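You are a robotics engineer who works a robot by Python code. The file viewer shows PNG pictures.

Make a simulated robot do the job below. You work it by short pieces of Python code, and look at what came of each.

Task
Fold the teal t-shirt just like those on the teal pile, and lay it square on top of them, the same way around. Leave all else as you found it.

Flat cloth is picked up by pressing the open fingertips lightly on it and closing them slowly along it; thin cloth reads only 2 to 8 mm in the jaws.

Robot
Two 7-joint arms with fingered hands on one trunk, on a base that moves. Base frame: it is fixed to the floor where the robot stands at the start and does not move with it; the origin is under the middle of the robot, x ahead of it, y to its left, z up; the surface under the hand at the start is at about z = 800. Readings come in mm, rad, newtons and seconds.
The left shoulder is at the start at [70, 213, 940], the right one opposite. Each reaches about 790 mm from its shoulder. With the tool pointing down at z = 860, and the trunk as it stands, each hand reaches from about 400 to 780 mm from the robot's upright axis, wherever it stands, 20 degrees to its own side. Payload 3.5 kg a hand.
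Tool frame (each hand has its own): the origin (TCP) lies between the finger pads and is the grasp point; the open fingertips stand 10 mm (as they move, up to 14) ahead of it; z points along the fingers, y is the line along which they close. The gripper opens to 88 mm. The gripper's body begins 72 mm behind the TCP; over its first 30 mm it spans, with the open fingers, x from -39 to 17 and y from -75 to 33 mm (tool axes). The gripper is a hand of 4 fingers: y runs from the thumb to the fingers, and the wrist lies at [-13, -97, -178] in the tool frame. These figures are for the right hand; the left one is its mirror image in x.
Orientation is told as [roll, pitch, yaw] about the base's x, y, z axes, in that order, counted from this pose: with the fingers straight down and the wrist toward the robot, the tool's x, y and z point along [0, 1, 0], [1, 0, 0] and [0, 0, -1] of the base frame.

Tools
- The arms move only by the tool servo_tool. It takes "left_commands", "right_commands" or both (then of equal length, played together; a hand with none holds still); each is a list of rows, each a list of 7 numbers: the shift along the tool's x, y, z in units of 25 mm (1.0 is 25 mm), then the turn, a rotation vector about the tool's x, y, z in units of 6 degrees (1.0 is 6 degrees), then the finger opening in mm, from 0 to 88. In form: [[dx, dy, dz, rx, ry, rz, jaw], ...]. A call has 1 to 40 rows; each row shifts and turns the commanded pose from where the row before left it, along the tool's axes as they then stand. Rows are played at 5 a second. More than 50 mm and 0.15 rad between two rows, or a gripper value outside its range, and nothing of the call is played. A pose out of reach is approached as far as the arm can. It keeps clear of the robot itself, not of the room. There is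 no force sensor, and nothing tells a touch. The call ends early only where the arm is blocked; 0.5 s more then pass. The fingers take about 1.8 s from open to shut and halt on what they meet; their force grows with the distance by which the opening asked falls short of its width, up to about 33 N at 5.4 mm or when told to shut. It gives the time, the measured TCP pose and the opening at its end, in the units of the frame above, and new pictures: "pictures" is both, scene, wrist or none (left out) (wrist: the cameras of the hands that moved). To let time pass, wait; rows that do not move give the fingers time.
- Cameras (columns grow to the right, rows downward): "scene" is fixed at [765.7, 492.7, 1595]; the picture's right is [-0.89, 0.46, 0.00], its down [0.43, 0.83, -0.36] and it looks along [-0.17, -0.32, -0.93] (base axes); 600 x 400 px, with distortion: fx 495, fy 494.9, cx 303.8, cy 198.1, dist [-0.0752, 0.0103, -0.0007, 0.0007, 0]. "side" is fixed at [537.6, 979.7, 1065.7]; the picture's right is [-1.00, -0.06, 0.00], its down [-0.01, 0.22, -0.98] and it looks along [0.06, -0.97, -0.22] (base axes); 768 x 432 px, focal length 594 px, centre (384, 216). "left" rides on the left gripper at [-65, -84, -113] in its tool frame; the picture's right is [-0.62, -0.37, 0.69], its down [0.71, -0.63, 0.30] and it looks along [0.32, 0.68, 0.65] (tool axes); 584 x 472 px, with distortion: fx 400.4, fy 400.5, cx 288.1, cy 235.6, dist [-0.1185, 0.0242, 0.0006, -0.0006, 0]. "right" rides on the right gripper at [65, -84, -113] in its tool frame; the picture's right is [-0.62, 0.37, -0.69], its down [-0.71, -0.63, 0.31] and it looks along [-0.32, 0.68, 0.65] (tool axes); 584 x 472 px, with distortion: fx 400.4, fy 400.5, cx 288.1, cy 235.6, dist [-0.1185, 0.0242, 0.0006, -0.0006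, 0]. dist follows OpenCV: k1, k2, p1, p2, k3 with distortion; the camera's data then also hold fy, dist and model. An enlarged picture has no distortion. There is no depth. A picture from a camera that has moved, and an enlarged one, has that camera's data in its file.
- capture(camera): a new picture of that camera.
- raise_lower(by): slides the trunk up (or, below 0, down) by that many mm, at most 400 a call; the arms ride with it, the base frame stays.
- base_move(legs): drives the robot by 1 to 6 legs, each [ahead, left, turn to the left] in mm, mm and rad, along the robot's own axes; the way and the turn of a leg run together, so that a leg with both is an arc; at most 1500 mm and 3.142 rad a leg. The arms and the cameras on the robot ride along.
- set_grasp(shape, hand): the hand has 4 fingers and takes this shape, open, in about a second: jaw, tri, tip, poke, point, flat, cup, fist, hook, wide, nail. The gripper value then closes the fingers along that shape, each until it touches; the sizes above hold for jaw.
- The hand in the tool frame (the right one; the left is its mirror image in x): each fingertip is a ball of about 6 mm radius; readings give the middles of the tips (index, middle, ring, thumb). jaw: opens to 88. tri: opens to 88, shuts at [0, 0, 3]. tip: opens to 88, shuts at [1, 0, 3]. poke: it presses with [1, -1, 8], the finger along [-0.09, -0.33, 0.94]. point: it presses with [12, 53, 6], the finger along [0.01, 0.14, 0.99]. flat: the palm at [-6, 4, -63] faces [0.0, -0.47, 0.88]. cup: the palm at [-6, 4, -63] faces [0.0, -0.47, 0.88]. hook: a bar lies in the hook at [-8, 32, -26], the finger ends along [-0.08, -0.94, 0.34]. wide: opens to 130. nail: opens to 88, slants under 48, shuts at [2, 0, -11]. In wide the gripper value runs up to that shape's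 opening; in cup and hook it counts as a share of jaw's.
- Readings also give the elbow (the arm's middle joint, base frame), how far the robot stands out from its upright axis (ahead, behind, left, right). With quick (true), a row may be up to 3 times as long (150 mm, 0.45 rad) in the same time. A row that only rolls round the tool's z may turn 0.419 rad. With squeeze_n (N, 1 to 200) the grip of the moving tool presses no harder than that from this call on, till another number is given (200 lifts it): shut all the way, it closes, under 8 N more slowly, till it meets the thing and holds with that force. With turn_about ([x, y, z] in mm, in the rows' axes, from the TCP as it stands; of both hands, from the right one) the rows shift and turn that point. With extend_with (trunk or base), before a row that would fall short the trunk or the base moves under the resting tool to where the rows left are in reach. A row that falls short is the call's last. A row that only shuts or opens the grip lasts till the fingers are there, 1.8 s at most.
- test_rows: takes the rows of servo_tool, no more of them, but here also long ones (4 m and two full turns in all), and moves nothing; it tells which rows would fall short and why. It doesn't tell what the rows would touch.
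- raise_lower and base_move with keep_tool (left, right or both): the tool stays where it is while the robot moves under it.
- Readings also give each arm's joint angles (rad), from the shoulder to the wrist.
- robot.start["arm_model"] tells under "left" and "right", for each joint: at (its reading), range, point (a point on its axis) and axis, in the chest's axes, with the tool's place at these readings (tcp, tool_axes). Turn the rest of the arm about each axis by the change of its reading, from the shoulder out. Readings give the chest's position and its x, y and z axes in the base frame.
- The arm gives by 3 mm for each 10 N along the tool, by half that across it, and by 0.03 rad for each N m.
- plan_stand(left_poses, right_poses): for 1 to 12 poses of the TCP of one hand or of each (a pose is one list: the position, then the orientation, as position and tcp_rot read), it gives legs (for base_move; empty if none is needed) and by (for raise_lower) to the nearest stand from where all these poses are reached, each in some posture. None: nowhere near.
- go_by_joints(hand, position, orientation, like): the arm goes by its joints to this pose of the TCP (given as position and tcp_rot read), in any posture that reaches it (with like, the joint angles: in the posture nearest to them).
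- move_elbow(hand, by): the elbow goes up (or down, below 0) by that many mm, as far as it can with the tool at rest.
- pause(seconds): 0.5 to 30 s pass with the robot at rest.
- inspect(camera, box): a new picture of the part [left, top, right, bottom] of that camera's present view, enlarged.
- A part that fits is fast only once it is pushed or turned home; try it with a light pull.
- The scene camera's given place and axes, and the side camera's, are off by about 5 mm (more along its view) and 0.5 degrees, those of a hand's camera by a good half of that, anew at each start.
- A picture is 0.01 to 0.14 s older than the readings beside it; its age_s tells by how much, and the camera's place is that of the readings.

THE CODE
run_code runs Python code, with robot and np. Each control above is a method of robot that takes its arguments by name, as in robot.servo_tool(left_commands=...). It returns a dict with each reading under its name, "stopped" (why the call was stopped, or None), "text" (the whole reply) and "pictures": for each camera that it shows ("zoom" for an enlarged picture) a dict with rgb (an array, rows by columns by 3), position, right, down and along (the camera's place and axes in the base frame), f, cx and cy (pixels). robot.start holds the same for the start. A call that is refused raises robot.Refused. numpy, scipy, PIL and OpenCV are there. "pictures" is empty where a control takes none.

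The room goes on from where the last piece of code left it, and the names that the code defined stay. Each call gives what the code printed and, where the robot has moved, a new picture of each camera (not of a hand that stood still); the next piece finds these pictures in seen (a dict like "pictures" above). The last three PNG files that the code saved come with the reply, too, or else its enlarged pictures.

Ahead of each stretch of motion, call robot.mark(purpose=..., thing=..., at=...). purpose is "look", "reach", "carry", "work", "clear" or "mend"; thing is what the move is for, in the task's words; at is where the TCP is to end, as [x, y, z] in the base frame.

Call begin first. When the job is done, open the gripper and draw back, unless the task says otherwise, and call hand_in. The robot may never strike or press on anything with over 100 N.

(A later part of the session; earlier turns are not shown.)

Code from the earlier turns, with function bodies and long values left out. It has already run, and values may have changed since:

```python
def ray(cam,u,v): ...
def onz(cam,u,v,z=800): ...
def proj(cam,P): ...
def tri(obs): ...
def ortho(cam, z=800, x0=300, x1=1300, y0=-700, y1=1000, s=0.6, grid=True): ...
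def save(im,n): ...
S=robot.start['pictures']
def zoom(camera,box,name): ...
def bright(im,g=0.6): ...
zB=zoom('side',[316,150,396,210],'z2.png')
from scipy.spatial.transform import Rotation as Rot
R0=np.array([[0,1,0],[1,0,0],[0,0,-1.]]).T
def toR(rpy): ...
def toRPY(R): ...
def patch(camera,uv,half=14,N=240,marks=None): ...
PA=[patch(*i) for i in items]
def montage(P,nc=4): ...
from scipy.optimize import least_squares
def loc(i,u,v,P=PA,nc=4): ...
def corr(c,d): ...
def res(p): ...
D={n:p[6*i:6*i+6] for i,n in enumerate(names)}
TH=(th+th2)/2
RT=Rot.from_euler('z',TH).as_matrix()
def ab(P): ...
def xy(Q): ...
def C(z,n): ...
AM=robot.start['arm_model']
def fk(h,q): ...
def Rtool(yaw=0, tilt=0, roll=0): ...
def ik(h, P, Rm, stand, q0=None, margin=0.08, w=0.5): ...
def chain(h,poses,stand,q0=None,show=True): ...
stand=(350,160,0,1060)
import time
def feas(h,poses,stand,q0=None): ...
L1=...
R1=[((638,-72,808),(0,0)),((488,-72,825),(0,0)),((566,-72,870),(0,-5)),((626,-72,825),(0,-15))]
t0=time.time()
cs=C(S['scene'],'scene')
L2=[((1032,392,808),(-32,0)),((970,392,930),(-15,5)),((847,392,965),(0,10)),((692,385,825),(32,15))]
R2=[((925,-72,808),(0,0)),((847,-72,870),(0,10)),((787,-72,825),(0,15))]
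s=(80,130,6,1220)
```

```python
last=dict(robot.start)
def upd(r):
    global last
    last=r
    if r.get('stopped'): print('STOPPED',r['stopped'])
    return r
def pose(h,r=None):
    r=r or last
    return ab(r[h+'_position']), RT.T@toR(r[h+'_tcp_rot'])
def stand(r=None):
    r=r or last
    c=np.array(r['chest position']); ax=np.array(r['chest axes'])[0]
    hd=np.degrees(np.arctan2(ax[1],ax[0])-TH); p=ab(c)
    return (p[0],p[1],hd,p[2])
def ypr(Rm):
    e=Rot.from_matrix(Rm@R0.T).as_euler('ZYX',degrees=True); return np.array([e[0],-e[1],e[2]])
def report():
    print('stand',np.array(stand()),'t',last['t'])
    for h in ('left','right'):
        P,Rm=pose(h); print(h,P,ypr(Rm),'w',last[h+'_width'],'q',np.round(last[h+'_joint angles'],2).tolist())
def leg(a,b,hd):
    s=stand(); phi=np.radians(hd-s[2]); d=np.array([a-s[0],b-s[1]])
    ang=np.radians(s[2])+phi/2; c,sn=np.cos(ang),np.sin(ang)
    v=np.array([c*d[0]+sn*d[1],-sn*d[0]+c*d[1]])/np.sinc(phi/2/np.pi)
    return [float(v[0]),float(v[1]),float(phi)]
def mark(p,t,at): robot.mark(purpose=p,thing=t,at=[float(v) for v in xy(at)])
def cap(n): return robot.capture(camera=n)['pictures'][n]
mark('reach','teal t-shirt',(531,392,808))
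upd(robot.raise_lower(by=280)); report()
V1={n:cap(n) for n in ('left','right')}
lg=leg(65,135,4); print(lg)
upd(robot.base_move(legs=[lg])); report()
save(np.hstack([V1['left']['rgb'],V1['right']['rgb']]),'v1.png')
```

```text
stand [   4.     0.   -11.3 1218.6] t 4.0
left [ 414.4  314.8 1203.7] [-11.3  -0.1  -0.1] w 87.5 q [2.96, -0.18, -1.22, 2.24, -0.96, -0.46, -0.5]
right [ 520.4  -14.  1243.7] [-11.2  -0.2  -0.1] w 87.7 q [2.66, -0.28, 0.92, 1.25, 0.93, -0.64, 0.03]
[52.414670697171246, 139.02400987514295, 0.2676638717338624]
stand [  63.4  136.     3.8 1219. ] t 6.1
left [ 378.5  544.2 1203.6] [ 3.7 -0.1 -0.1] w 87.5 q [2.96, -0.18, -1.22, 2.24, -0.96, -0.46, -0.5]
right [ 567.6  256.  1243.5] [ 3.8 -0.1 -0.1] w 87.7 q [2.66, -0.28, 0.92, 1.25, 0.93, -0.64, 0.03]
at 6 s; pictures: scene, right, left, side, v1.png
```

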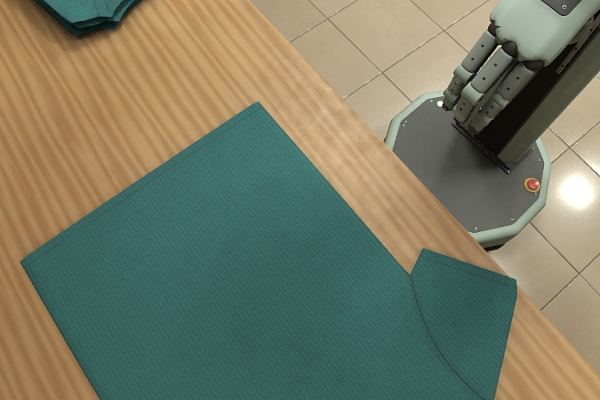

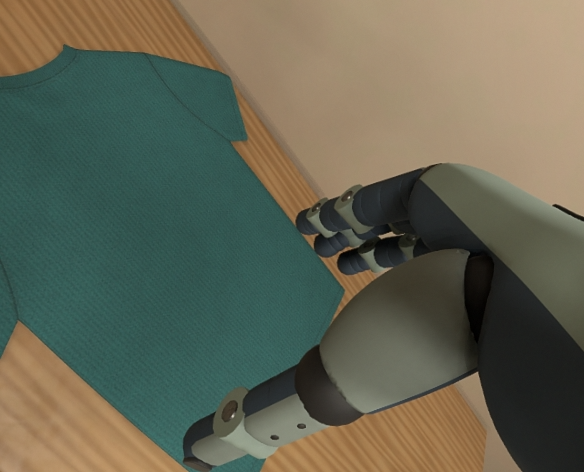

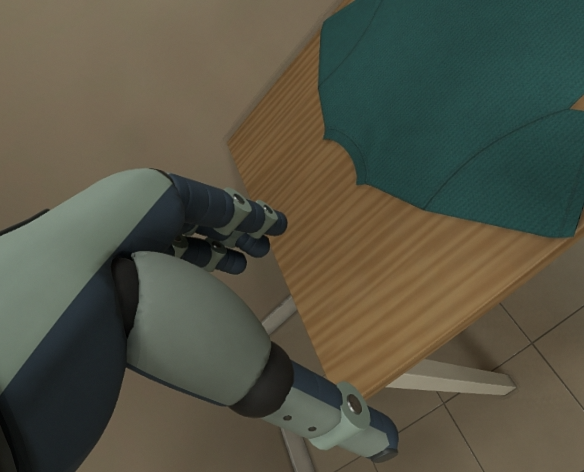

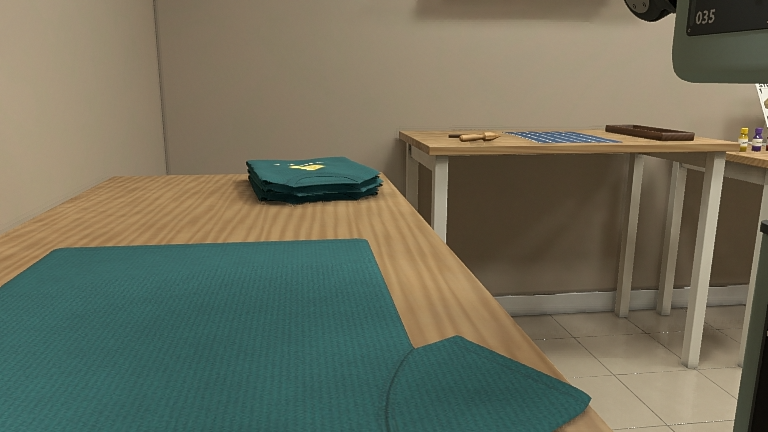

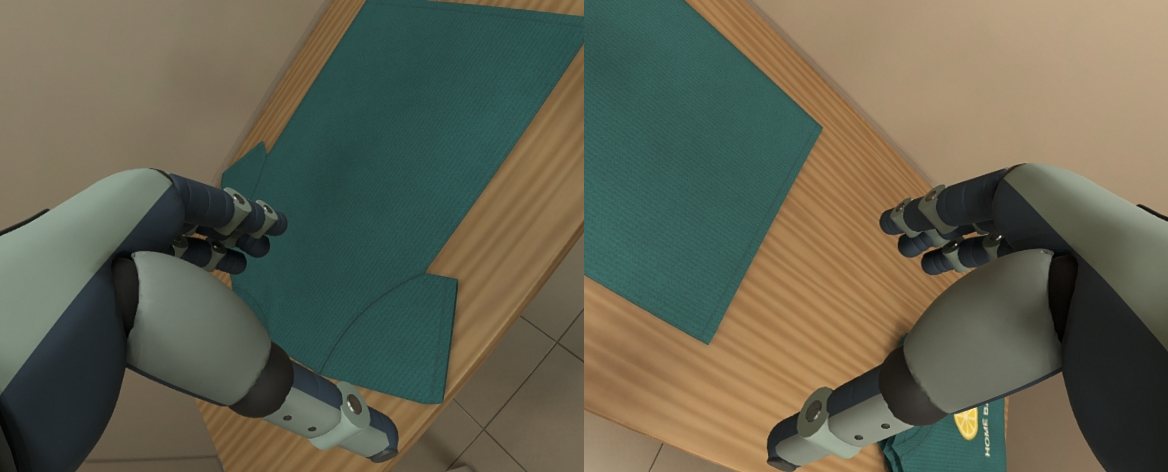

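```python
def camR(c): return np.array([c['right'],c['down'],c['along']]).T
def CC(c,n):
    if n in('scene','side'): return corr(c,D[n])
    M=camR(c)@camR(S[n]).T
    return corr(c,np.concatenate([M@D[n][:3],M@D[n][3:]]))
def T(c,n):
    # corrected camera, expressed in the table frame
    c=CC(c,n)
    for k in('position','right','down','along'): c[k]=ab(c[k])
    return c
def O(c,**k): return ortho(c,**k)
L=T(seen['left'],'left'); Rr=T(seen['right'],'right'); R1c=T(V1['right'],'right'); L1c=T(V1['left'],'left')
for nm,c,uv in [('neckF',L,(325,139)),('neckN',L,(357,184)),('shN',L,(426,209)),('shF',L,(319,89)),('cuffH N',L,(575,237)),('cuffH F',L,(323,23)),
 ('neckF',Rr,(65,44)),('shF',Rr,(146,53)),('cuffH F',Rr,(229,74)),('cuffL F',Rr,(247,140)),('pitF',Rr,(232,141)),('pitN',Rr,(18,320)),('hemF',Rr,(345,290))]:
    print(nm,onz(c,*uv,804))
print('table', onz(L,228,145,800),onz(L,345,408,800),onz(L,584,225,800),onz(Rr,486,431,800))
for z in (852,858):
    print(z,onz(R1c,1005-584,400,z),onz(R1c,1006-584,470,z))
print(tri([(R1c,889-584,440),(T(zB,'side'),393,365)]))
save(O(L,z=804,x0=400,x1=1300,y0=100,y1=950,s=0.8),'o1.png');save(O(Rr,z=804,x0=400,x1=1300,y0=-200,y1=700,s=0.8),'o2.png')
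save(bright(O(R1c,z=856,x0=480,x1=950,y0=-900,y1=-350,s=1.6)),'o3.png')
```

```text
neckF [928.2 591.8 804. ]
neckN [779.4 594.9 804. ]
shN [643.7 533.8 804. ]
shF [1059.3  534.7  804. ]
cuffH N [474.5 424.1 804. ]
cuffH F [1230.9  421.3  804. ]
neckF [935.4 592.4 804. ]
shF [1072.  529.  804.]
cuffH F [1241.   420.3  804. ]
cuffL F [1150.8  284.7  804. ]
pitF [1110.8  302.7  804. ]
pitN [605.3 305.6 804. ]
hemF [1104.5 -113.8  804. ]
table [1224.5  811.7  800. ] [480.3 807.5 800. ] [480.  407.2 800. ] [1236.3 -893.3  800. ]
852 [ 784.3 -780.7  852. ] [ 635.3 -807.3  852. ]
858 [ 780.4 -770.5  858. ] [ 633.1 -796.9  858. ]
(array([ 595.9, -479.5,  801.2]), [6.226300594018079, 6.22630059401798])
at 6 s; pictures: o1.png, o2.png, o3.png
```

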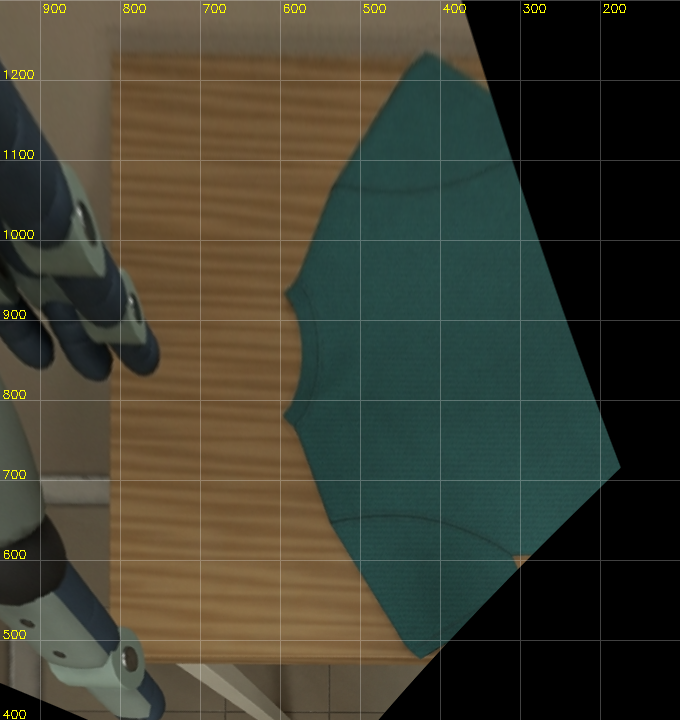

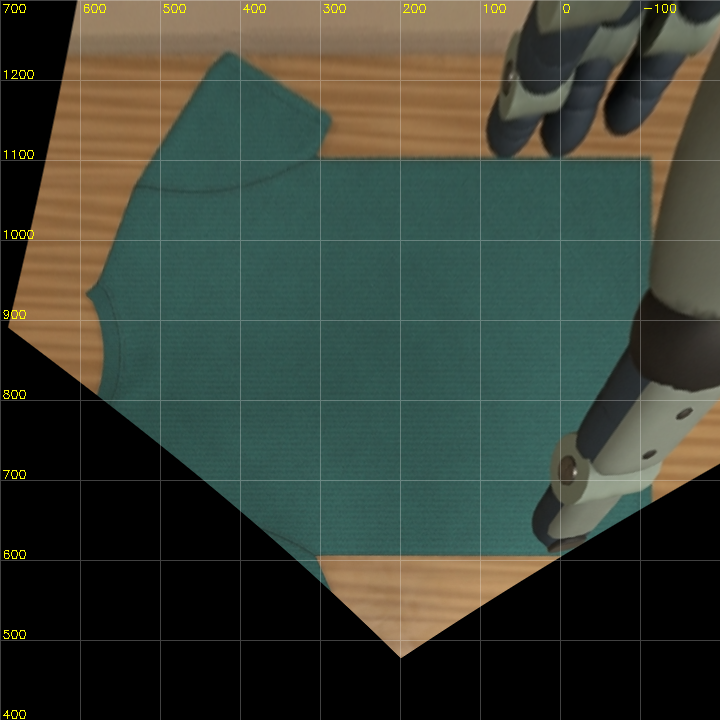

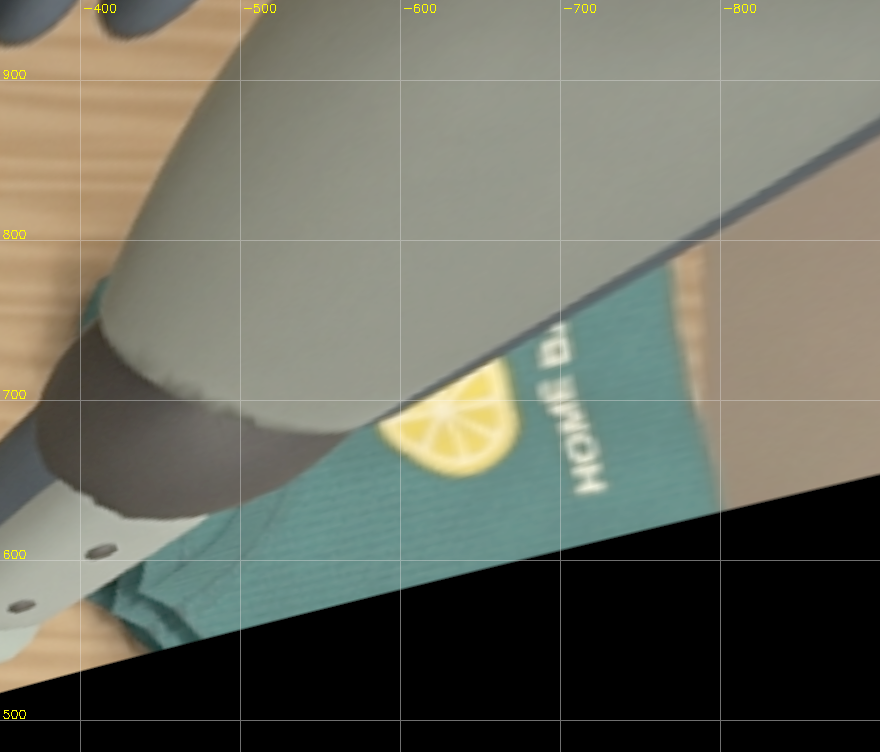

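```python
from scipy.interpolate import PchipInterpolator
CMD={}
def sync(hs=('left','right')):
    for h in hs:
        P,Rm=pose(h); CMD[h]=(P,Rm,CMD[h][2] if h in CMD else 88.)
sync()
def rows_from(start,poses):
    P,Rm=start[0],start[1]; out=[]
    for Q,Rq,j in poses:
        out.append([float(v) for v in np.concatenate([Rm.T@(Q-P)/25,Rot.from_matrix(Rm.T@Rq).as_rotvec()/np.radians(6),[np.clip(j,0,88)]])]); P,Rm=Q,Rq
    return out
def spline(start,wps,n,ease=True,ts=None):
    # wps: (P,(yaw,tilt[,roll]),jaw)
    e0=ypr(start[1]); K=[np.concatenate([start[0],e0,[start[2]]])]
    for P,o,j in wps: K.append(np.concatenate([P,list(o)+[0]*(3-len(o)),[j]]))
    K=np.array(K,float)
    if ts is None:
        d=np.linalg.norm(np.diff(K[:,:3],axis=0),axis=1)+3*np.linalg.norm(np.diff(K[:,3:6],axis=0),axis=1)+1e-3
        ts=np.concatenate([[0],np.cumsum(d)]); ts/=ts[-1]
    f=PchipInterpolator(ts,K)
    u=np.arange(1,n+1)/n
    if ease:
        g=np.linspace(0,1,501); v=np.clip(np.minimum(g,1-g)/0.2,0,1)*0.85+0.15; s=np.cumsum(v); s=(s-s[0])/(s[-1]-s[0]); u=np.interp(u,g,s)
    out=[(k[:3],Rtool(*k[3:6]),k[6]) for k in f(u)]
    # openings in steps of 3 mm or more only
    j=start[2]; jf=out[-1][2]; res_=[]
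    for P,Rm,w in out:
        if abs(w-j)>=3.2 and (abs(jf-w)>=3.2 or abs(jf-w)<1e-6): j=w
        elif abs(jf-w)<3.2 and abs(jf-j)>1e-6 and abs(w-j)>=1.0: j=jf
        res_.append((P,Rm,j))
    res_[-1]=(res_[-1][0],res_[-1][1],jf)
    return res_
def mk(paths): return {h+'_commands':rows_from(CMD[h],p) for h,p in paths.items()}
def test(paths):
    r=robot.test_rows(**mk(paths)); print(r['text']); return r
def play(paths,**kw):
    r=upd(robot.servo_tool(**mk(paths),**kw))
    for h,p in paths.items(): CMD[h]=p[-1]
    for h in paths:
        P,Rm=pose(h); print(h,'at',P,'off',P-CMD[h][0],'ypr',ypr(Rm),'w',r[h+'_width'])
    return r
def W(P,o,j): return (np.array(P,float),Rtool(*o),j)
tip=np.array([475.5,423]); cd=np.array([0.526,-0.85]); cn=np.array([0.85,0.526])
gL=tip+55*cd+(6+26)*cn; gR=np.array([607+6+26,-108+36.]); print(gL,gR)
pl=spline(CMD['left'],[((*(gL+[-15,15]),920),(28,0),40),((*gL,835),(32,0),40)],18)
pr=spline(CMD['right'],[((*(gR+[-5,35]),930),(0,0),40),((*gR,835),(0,0),40)],18)
extraL=[W((*gL,808),(32,0),40)]+[W(P,o,40) for P,o in L1[1:]]
extraR=[W((*gR,808),(0,0),40)]+[W(P,o,40) for P,o in [((563,-72,825),(0,0)),((488,-72,825),(0,0)),((520,-72,860),(0,0)),((566,-72,870),(0,-5)),((626,-72,825),(0,-15))]]
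r=test({'left':pl+extraL,'right':pr+extraR})
```

```text
[531.6 393.1] [639. -72.]
left hand would fall short: row 24 (row 24: the arm is stretched; short by 12.0 mm and 0.035 rad; the last pose is in reach with the trunk moved by -50.0 mm; with extend_with the robot looks for a place from which the rows are in reach)
left fingertips at the last pose, as now bent (base frame): [[672.0, 498.0, 812.0], [677.0, 511.0, 811.0], [683.0, 524.0, 814.0], [584.0, 537.0, 839.0]]
right fingertips at the last pose, as now bent (base frame): [[671.0, 64.0, 811.0], [675.0, 51.0, 810.0], [678.0, 37.0, 813.0], [579.0, 41.0, 838.0]]
at 6 s; pictures: scene, side
```

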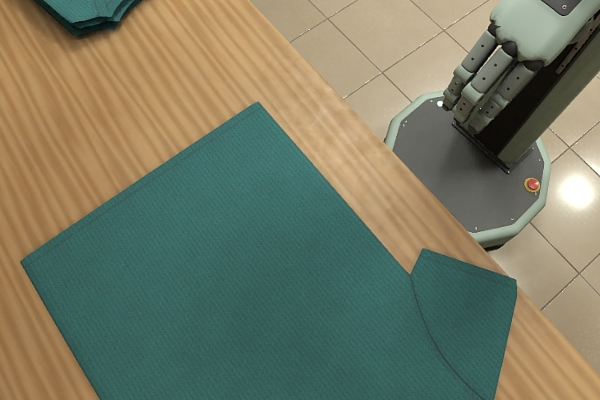

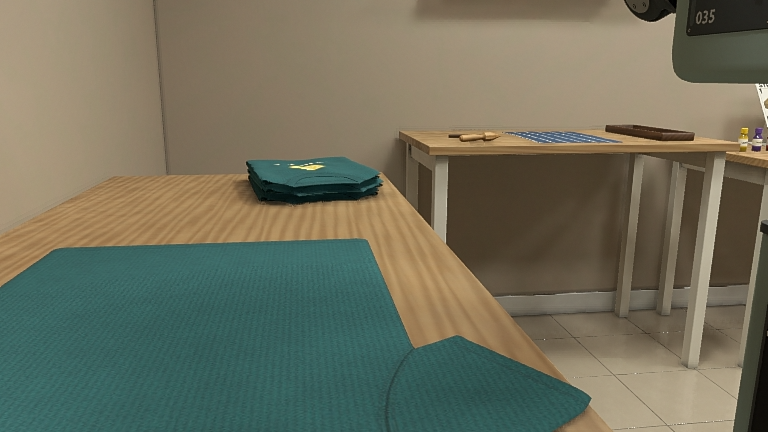

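```python
mark('reach','teal t-shirt, near cuff and hem corner',(*gL,810))
play({'left':pl,'right':pr}); report()
for h in('left','right'): print(last[h+'_fingertips'])
```

```text
left at [530.1 393.1 836.7] off [-1.5 -0.   1.7] ypr [32.1 -0.2  0.2] w 39.2
right at [637.  -73.6 835.1] off [-2.  -1.6  0.1] ypr [-0.  -0.2  0.2] w 39.3
stand [  64.5  133.4    3.8 1220.6] t 10.8
left [530.1 393.1 836.7] [32.1 -0.2  0.2] w 39.2 q [1.96, -0.18, 0.02, 1.93, 0.39, 0.47, 0.77]
right [637.  -73.6 835.1] [-0.  -0.2  0.2] w 39.3 q [1.86, 0.43, 0.36, 1.64, 0.25, 0.41, -0.37]
[[-5.2, 26.4, 2.7], [8.4, 25.5, 4.0], [22.9, 27.3, -0.7], [-0.2, -26.7, 2.4]]
[[5.2, 25.3, 3.5], [-9.0, 26.1, 2.9], [-23.0, 27.3, 0.2], [-0.2, -25.9, 3.2]]
at 11 s; pictures: scene, right, left, side
```

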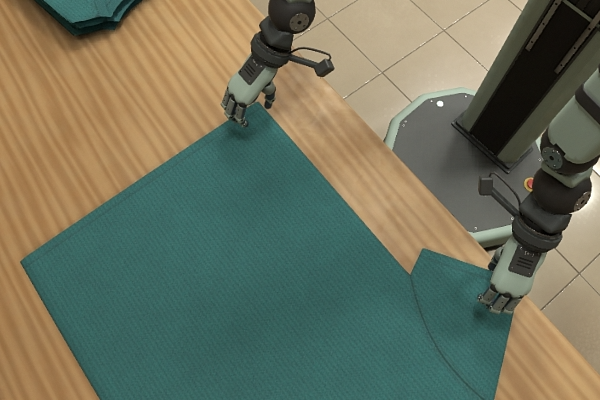

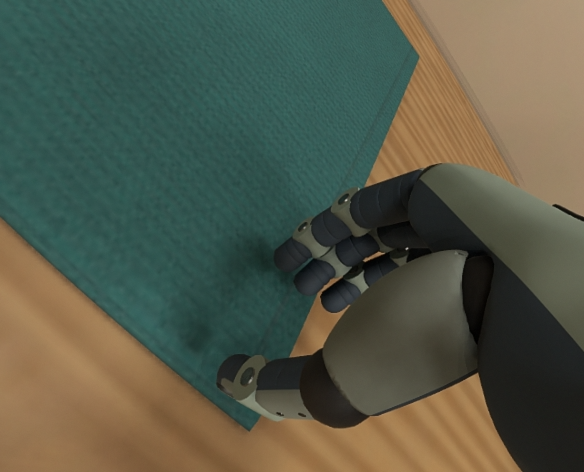

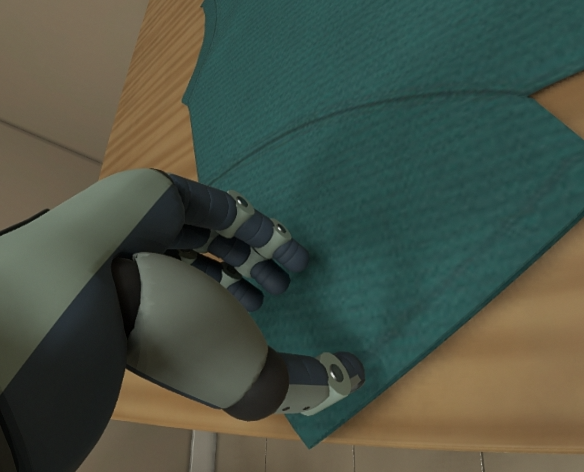

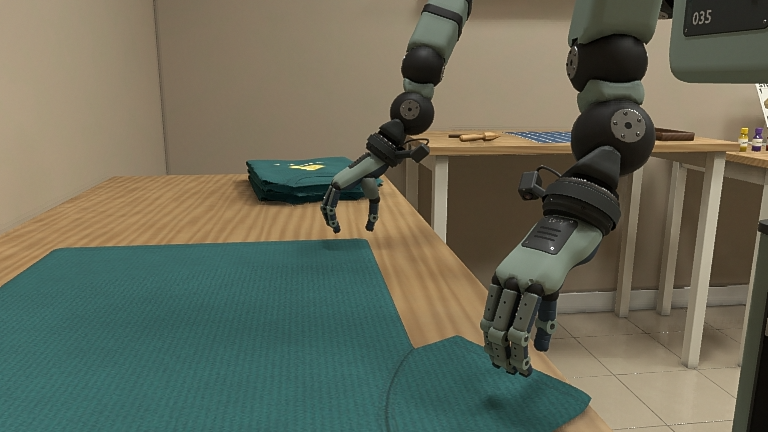

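```python
L=T(seen['left'],'left'); Rr=T(seen['right'],'right'); Sc=T(S['scene'],'scene'); Sd=T(S['side'],'side')
print('hemN',tri([(Rr,250,431),(T(PA[0],'scene'),123,122),(T(PA[1],'side'),131,131)]))
print('cuffH',tri([(L,309,449),(T(PA[12],'scene'),116,118),(T(PA[13],'side'),124,115)]))
print('pit',tri([(L,528,96),(T(PA[6],'scene'),118,126),(T(PA[7],'side'),132,123)]))
for z in (801,804):
    print(z,onz(Rr,250,431,z),onz(Rr,0,215,z),onz(L,309,449,z),onz(L,584,214,z))
```

```text
hemN (array([ 608.3, -108.1,  804.1]), [0.9277712848747032, 0.9289514096726682, 0.518165948386479])
cuffH (array([477. , 422.2, 802.3]), [1.329304188845748, 1.0402800095464253, 0.33605803683689417])
pit (array([607.6, 306.5, 801.8]), [1.282316201938477, 1.5976061428196662, 0.7965863797805548])
801 [ 608.9 -111.1  801. ] [608.4  16.9 801. ] [477.9 422.1 801. ] [553.7 299.7 801. ]
804 [ 607.8 -109.   804. ] [607.3  16.4 804. ] [478.3 419.5 804. ] [552.5 299.6 804. ]
at 11 s; pictures: none, as the robot has not moved
```

```python
gL=gL+[2.5,0.5]; gR=gR+[2.5,1]
def line(h,P,n,o=None,j=None,ease=True):
    o=ypr(CMD[h][1]) if o is None else o
    return spline(CMD[h],[(P,o,CMD[h][2] if j is None else j)],n,ease)
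play({'left':line('left',(*gL,809),6),'right':line('right',(*gR,809),6)})
for h in('left','right'): print(last[h+'_fingertips'])
```

```text
left at [532.6 393.7 811.5] off [-1.6  0.1  2.5] ypr [32.1 -0.1  0.2] w 39.6
right at [640.4 -73.3 810.8] off [-1.1 -2.3  1.8] ypr [-0.   0.1  0.2] w 39.4
[[-5.2, 26.4, 2.7], [9.4, 24.9, 3.4], [22.9, 27.3, -0.7], [-0.2, -26.7, 2.4]]
[[5.2, 25.3, 3.5], [-8.7, 24.7, 2.4], [-23.0, 27.3, 0.2], [-0.2, -25.9, 3.2]]
at 12 s; pictures: scene, right, left, side
```

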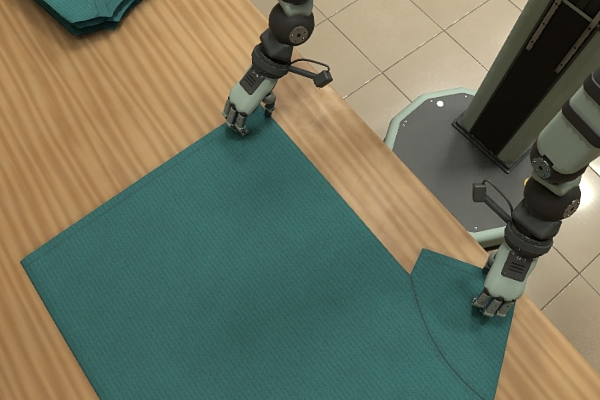

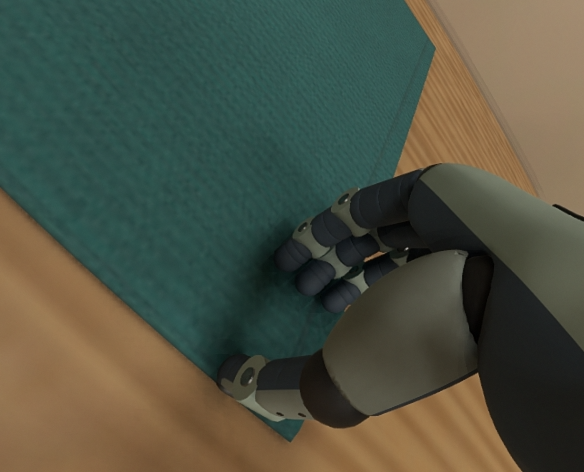

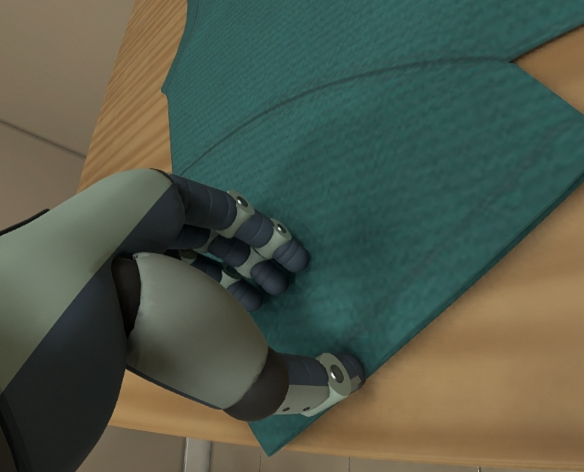

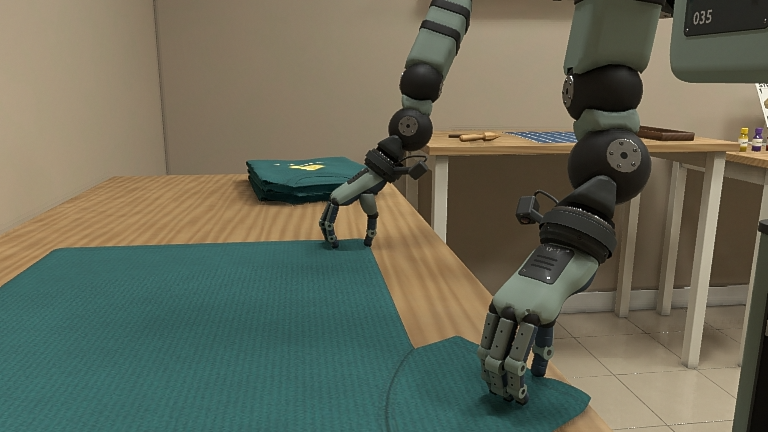

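```python
def close_path(h,j0,shift,dz=0,step=4,hold=2,jend=0):
    P,Rm,_=CMD[h]; js=list(np.arange(j0-step,jend+2.9,-step))+[jend]; out=[]
    if dz: out.append((P+[0,0,dz],Rm,j0))
    for j in js:
        f=min(1,(j0-j)/(j0-8))
        out.append((P+[0,0,dz]+Rm[:,1]*shift*f,Rm,float(j)))
    return out+[out[-1]]*hold
mark('reach','teal t-shirt, near cuff and hem corner',(*gL,810))
play({'left':close_path('left',40,14,-1.5),'right':close_path('right',40,14,-1.0)})
for h in('left','right'): print(last[h+'_fingertips'])
```

```text
left at [545.3 401.8 810.9] off [-0.7  0.7  3.4] ypr [32.2  0.1  0.2] w 0.2
right at [654.5 -72.2 811.7] off [-1.  -1.2  3.7] ypr [ 0.  -0.1  0.3] w 3.8
[[-5.4, 0.1, 3.3], [8.0, -3.6, 1.5], [22.8, -2.0, 0.8], [1.5, 13.9, -2.8]]
[[5.6, 8.7, 2.4], [-8.7, 8.7, 2.1], [-22.9, 4.4, 0.1], [-0.1, 2.1, -1.0]]
at 16 s; pictures: scene, right, left, side
```

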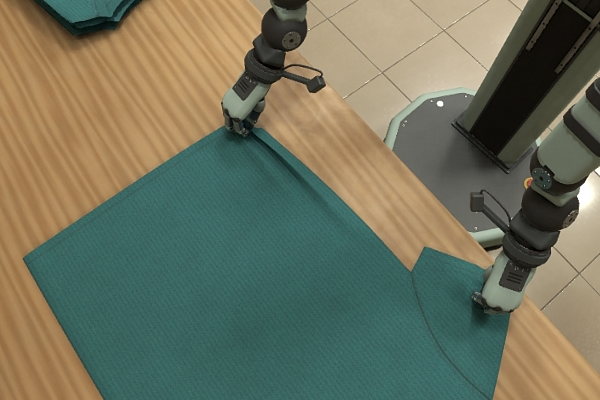

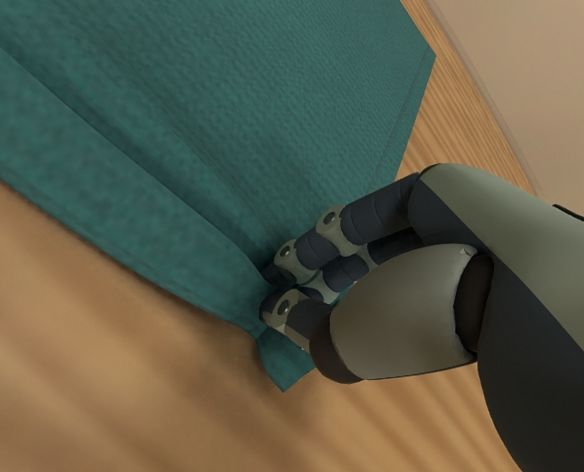

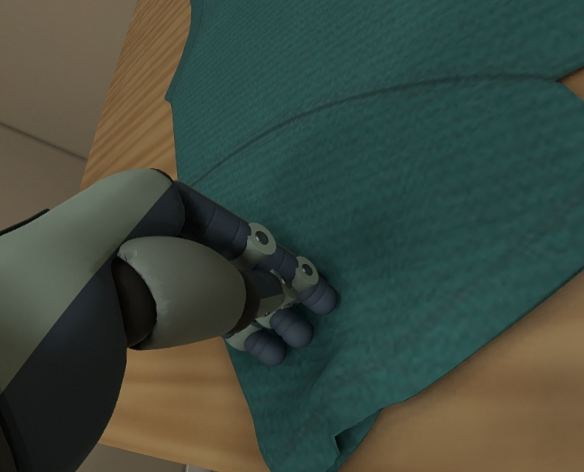

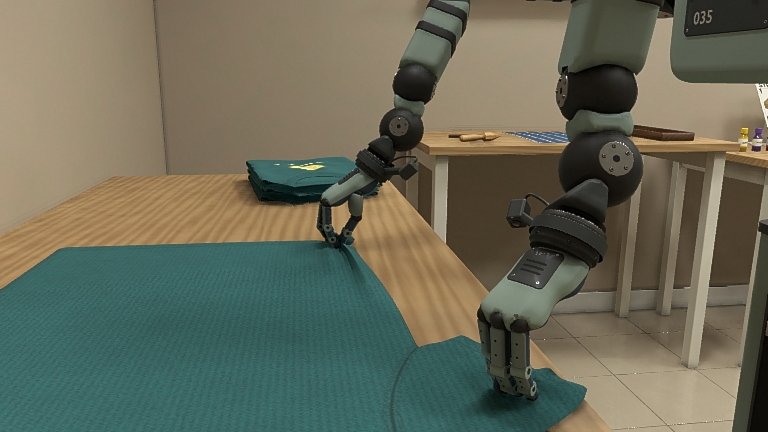

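```python
z1=zoom('left',[200,240,440,472],'z1.png'); save(bright(z1['rgb']),'z1.png')
z2=zoom('right',[200,220,400,400],'z2.png'); save(bright(z2['rgb']),'z2.png')
z3=zoom('side',[440,330,620,432],'z3.png'); z4=zoom('side',[290,190,420,270],'z3.png')
save(bright(np.vstack([z3['rgb'],z4['rgb']])),'z3.png')
```

```text
at 20 s; pictures: z1.png, z2.png, z3.png
```

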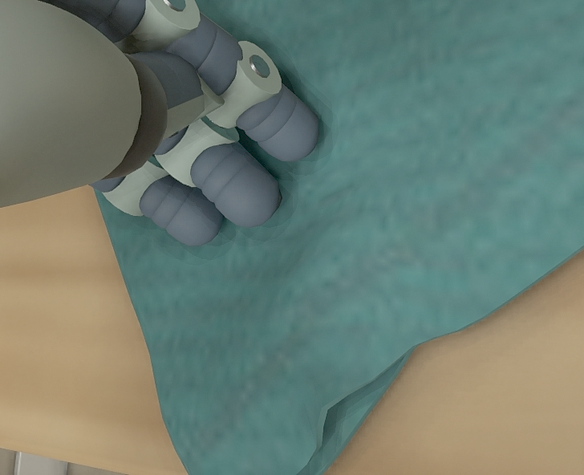

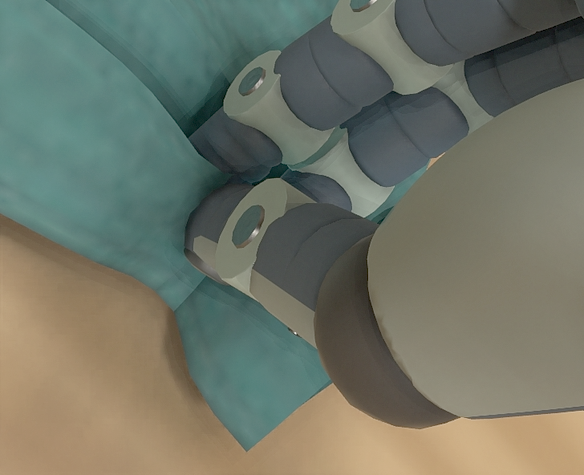

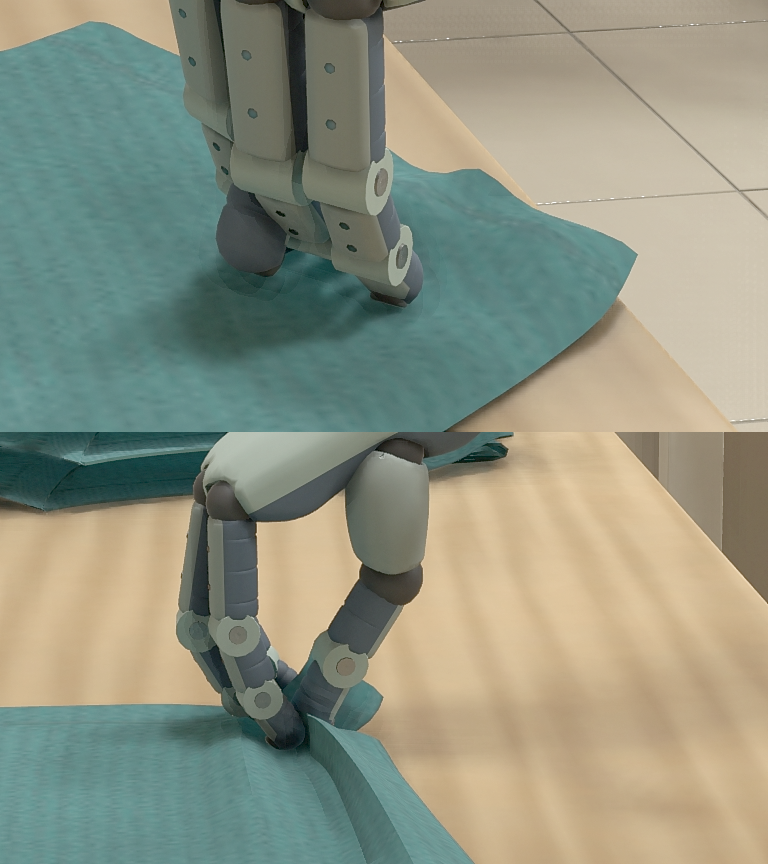

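```python
mark('mend','teal t-shirt, near cuff',(*gL,810))
g2=tip+55*cd+(12+34)*cn; print(g2)
P0=CMD['left'][0]
p=[W(P0+[0,0,6],(32,0),0),W(P0+[0,0,11],(32,1),20),W((*g2,820),(32,2),40),W((*g2,820),(32,2),56),W((*g2,820),(32,2),56)]
play({'left':p}); print(last['left_fingertips'])
```

```text
[543.5 400.4]
left at [542.6 402.6 822. ] off [-0.9  2.1  2. ] ypr [32.2  2.1  0.1] w 16.1
[[-5.0, -1.7, -4.0], [8.8, 2.3, -7.9], [22.4, 33.4, -0.4], [0.9, 8.1, -7.2]]
at 25 s; pictures: scene, left, side
```

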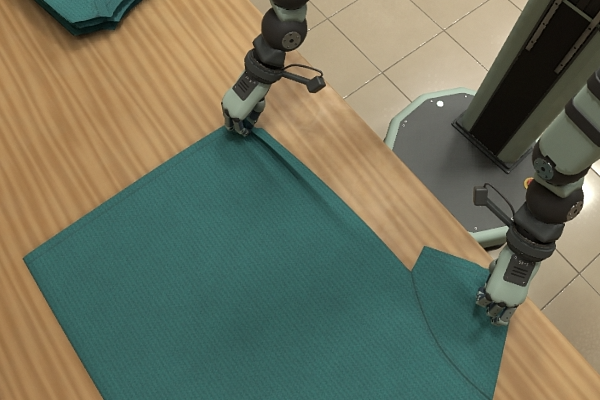

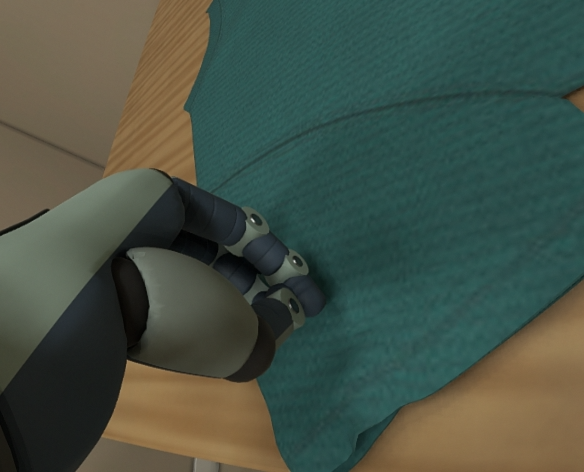

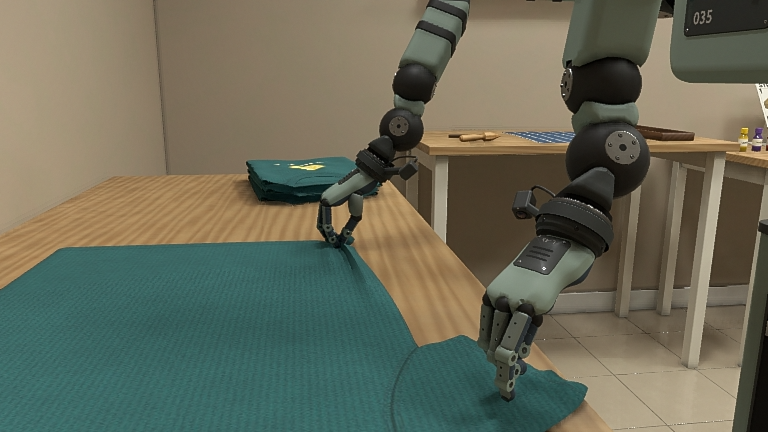

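```python
p=[W((*g2,826),(32,2),88)]*4
play({'left':p}); print(last['left_fingertips'])
z1=zoom('left',[160,180,400,400],'z1.png'); save(bright(z1['rgb']),'z1.png')
```

```text
left at [542.  400.9 826.9] off [-1.6  0.4  0.9] ypr [32.2  2.1  0.1] w 38.6
[[-6.0, 30.4, 5.8], [10.9, 35.2, 3.8], [22.6, 45.6, 0.5], [3.1, -24.7, 3.9]]
at 29 s; pictures: scene, left, side, z1.png
```

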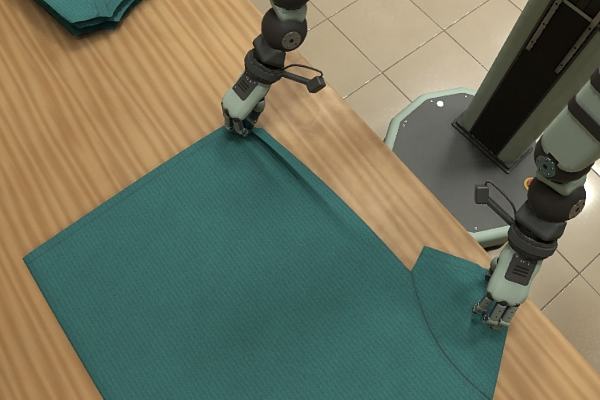

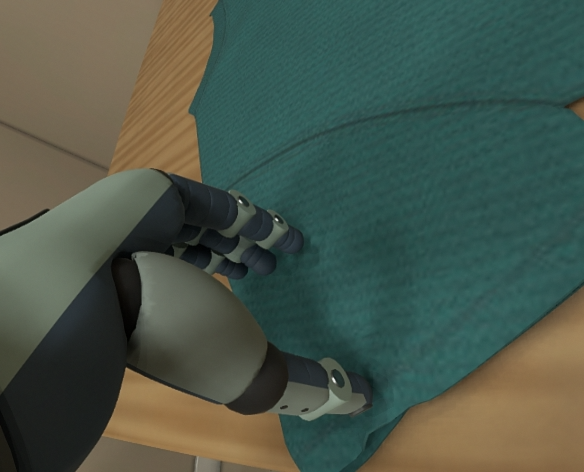

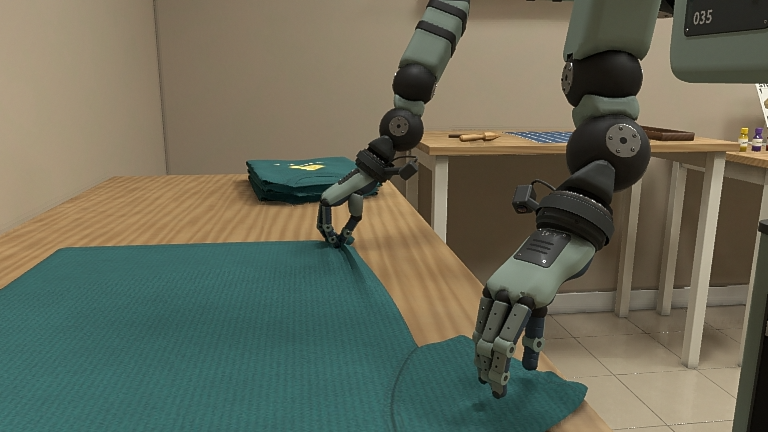

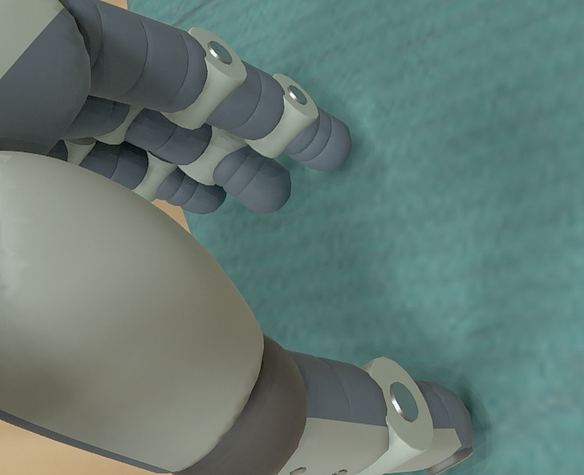

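```python
L=T(seen['left'],'left')
e1=onz(L,470,368,804); e2=onz(L,584,284,804); print(e1,e2,(e1[:2]-tip)@cn,(e2[:2]-tip)@cn,(e1[:2]-tip)@cd)
g2=tip+58*cd+(10+34)*cn
p=[W((*g2,825),(32,2),56)]*2+[W((*g2,z),(32,2),56) for z in (821,816,812,809,807,807)]
play({'left':p}); print(last['left_fingertips'])
```

```text
[519.9 350.8 804. ] [540.2 313.5 804. ] -0.2429521725295746 -2.588877937905789 84.73181369623558
left at [544.2 396.8 809.9] off [ 0.8 -0.1  2.9] ypr [32.3  2.2  0.1] w 31.5
[[-4.9, 22.0, 3.4], [8.6, 21.7, 2.0], [23.4, 23.9, 0.7], [-1.4, -11.7, 0.4]]
at 33 s; pictures: scene, left, side
```

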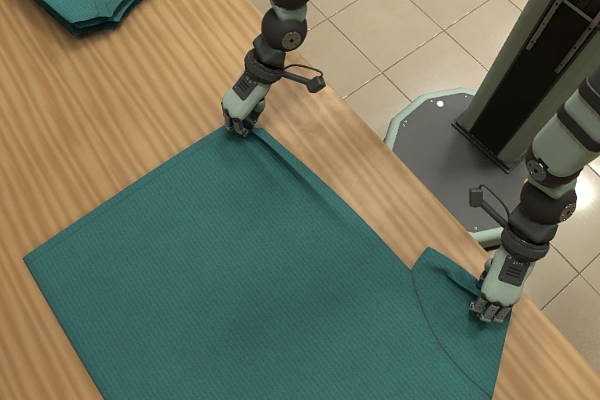

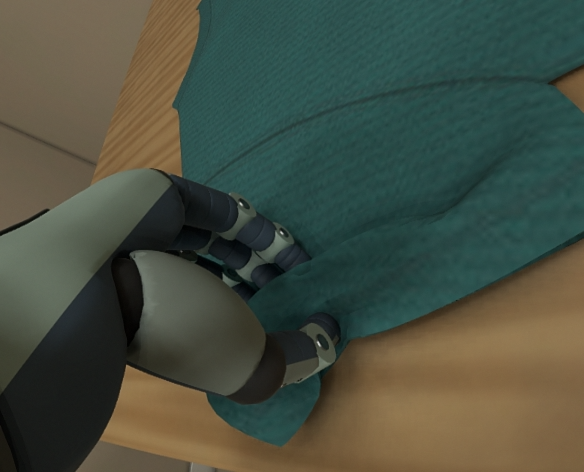

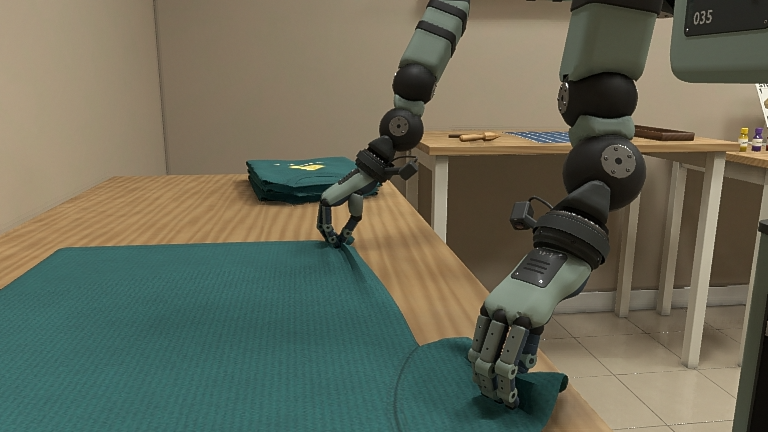

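```python
r=robot.capture(camera='left'); print(r['text']); print(r.keys())
z1=zoom('left',[180,210,420,460],'z1.png'); save(bright(z1['rgb']),'z1.png')
```

```text
taken
dict_keys(['stopped', 'text', 'taken', 'pictures'])
at 33 s; pictures: z1.png
```

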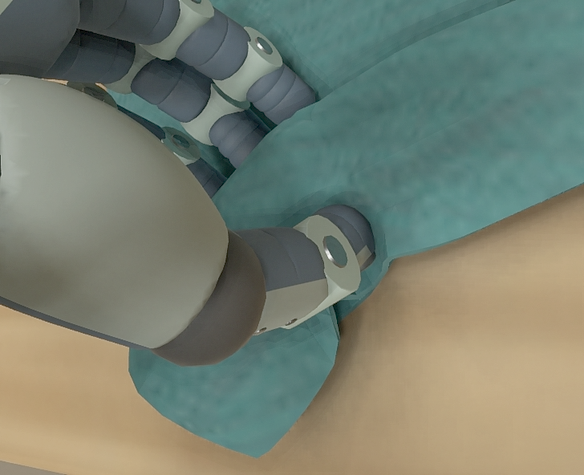

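```python
P,Rm,_=CMD['left']
p=[(P+[0,0,dz],Rm,j) for dz,j in [(0,28),(0,24),(0,20),(0.5,16),(1,12),(1,8),(1,4),(1,0),(1,0)]]
play({'left':p},squeeze_n=14); print(last['left_fingertips'], last['right_fingertips'])
z1=zoom('left',[180,210,420,460],'z1.png'); save(bright(z1['rgb']),'z1.png')
```

```text
left at [543.8 398.4 811. ] off [0.4 1.5 3. ] ypr [32.3  2.3  0.1] w 9.9
[[-4.7, 10.9, 3.0], [9.4, 9.8, 3.5], [23.6, 6.9, 0.1], [-0.7, -3.1, 0.0]] [[5.9, 7.9, 3.0], [-8.7, 9.1, 2.4], [-22.9, 4.4, 0.1], [-0.1, 2.1, -1.0]]
at 36 s; pictures: scene, left, side, z1.png
```

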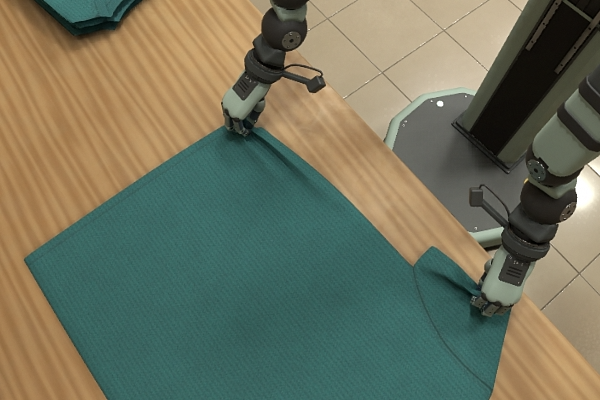

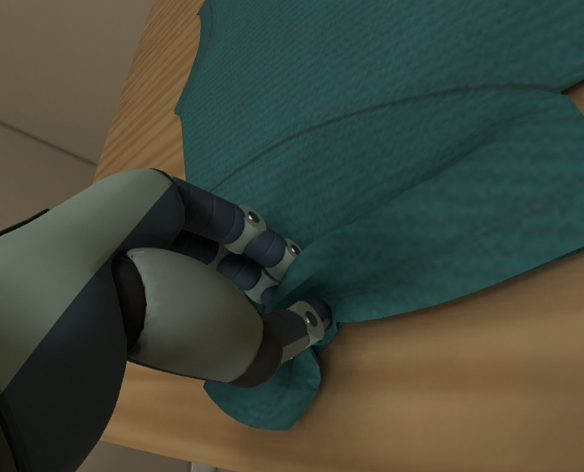

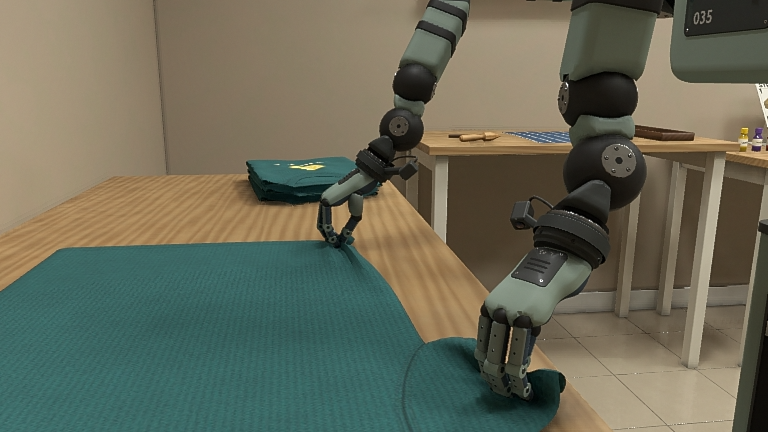

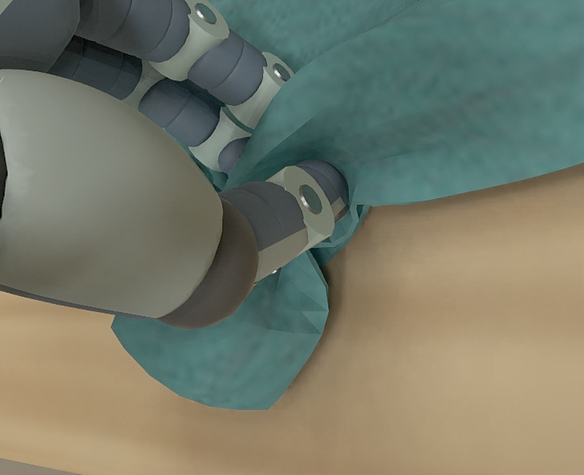

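```python
PL=CMD['left'][0].copy(); PR=CMD['right'][0].copy()
mark('work','teal t-shirt, draw it nearer',(PL[0]-142,PL[1]+5,826))
pl=spline(CMD['left'],[((PL[0]-12,PL[1],821),(32,2),0),((PL[0]-142,PL[1]+5,826),(25,2),0)],12)
pr=spline(CMD['right'],[((PR[0]-12,PR[1],821),(0,0),0),((PR[0]-150,PR[1],826),(0,0),0)],12)
r=robot.test_rows(**mk({'left':pl,'right':pr})); print(r['text'].split('\n')[0])
if 'short' not in r['text']:
    play({'left':pl,'right':pr}); report()
    def topview(n='o1.png',z=804,**k):
        a=dict(x0=300,x1=1250,y0=-250,y1=700,s=0.9); a.update(k)
        save(O(T(cap('scene'),'scene'),z=z,**a),n)
    topview()
```

```text
every row is in reach
left at [399.8 403.2 828. ] off [-1.7  1.3  2. ] ypr [25.5  1.9  0.2] w 8.4
right at [503.3 -72.  826.5] off [-2.2 -1.   0.5] ypr [-0.2 -0.2  0.2] w 3.4
stand [  64.4  134.3    3.8 1219.8] t 39.0
left [399.8 403.2 828. ] [25.5  1.9  0.2] w 8.4 q [1.78, -0.14, 0.1, 2.32, 0.8, 1.01, 1.11]
right [503.3 -72.  826.5] [-0.2 -0.2  0.2] w 3.4 q [1.9, 0.53, 0.27, 2.12, 0.2, 0.84, -0.38]
at 39 s; pictures: scene, right, left, side, o1.png
```

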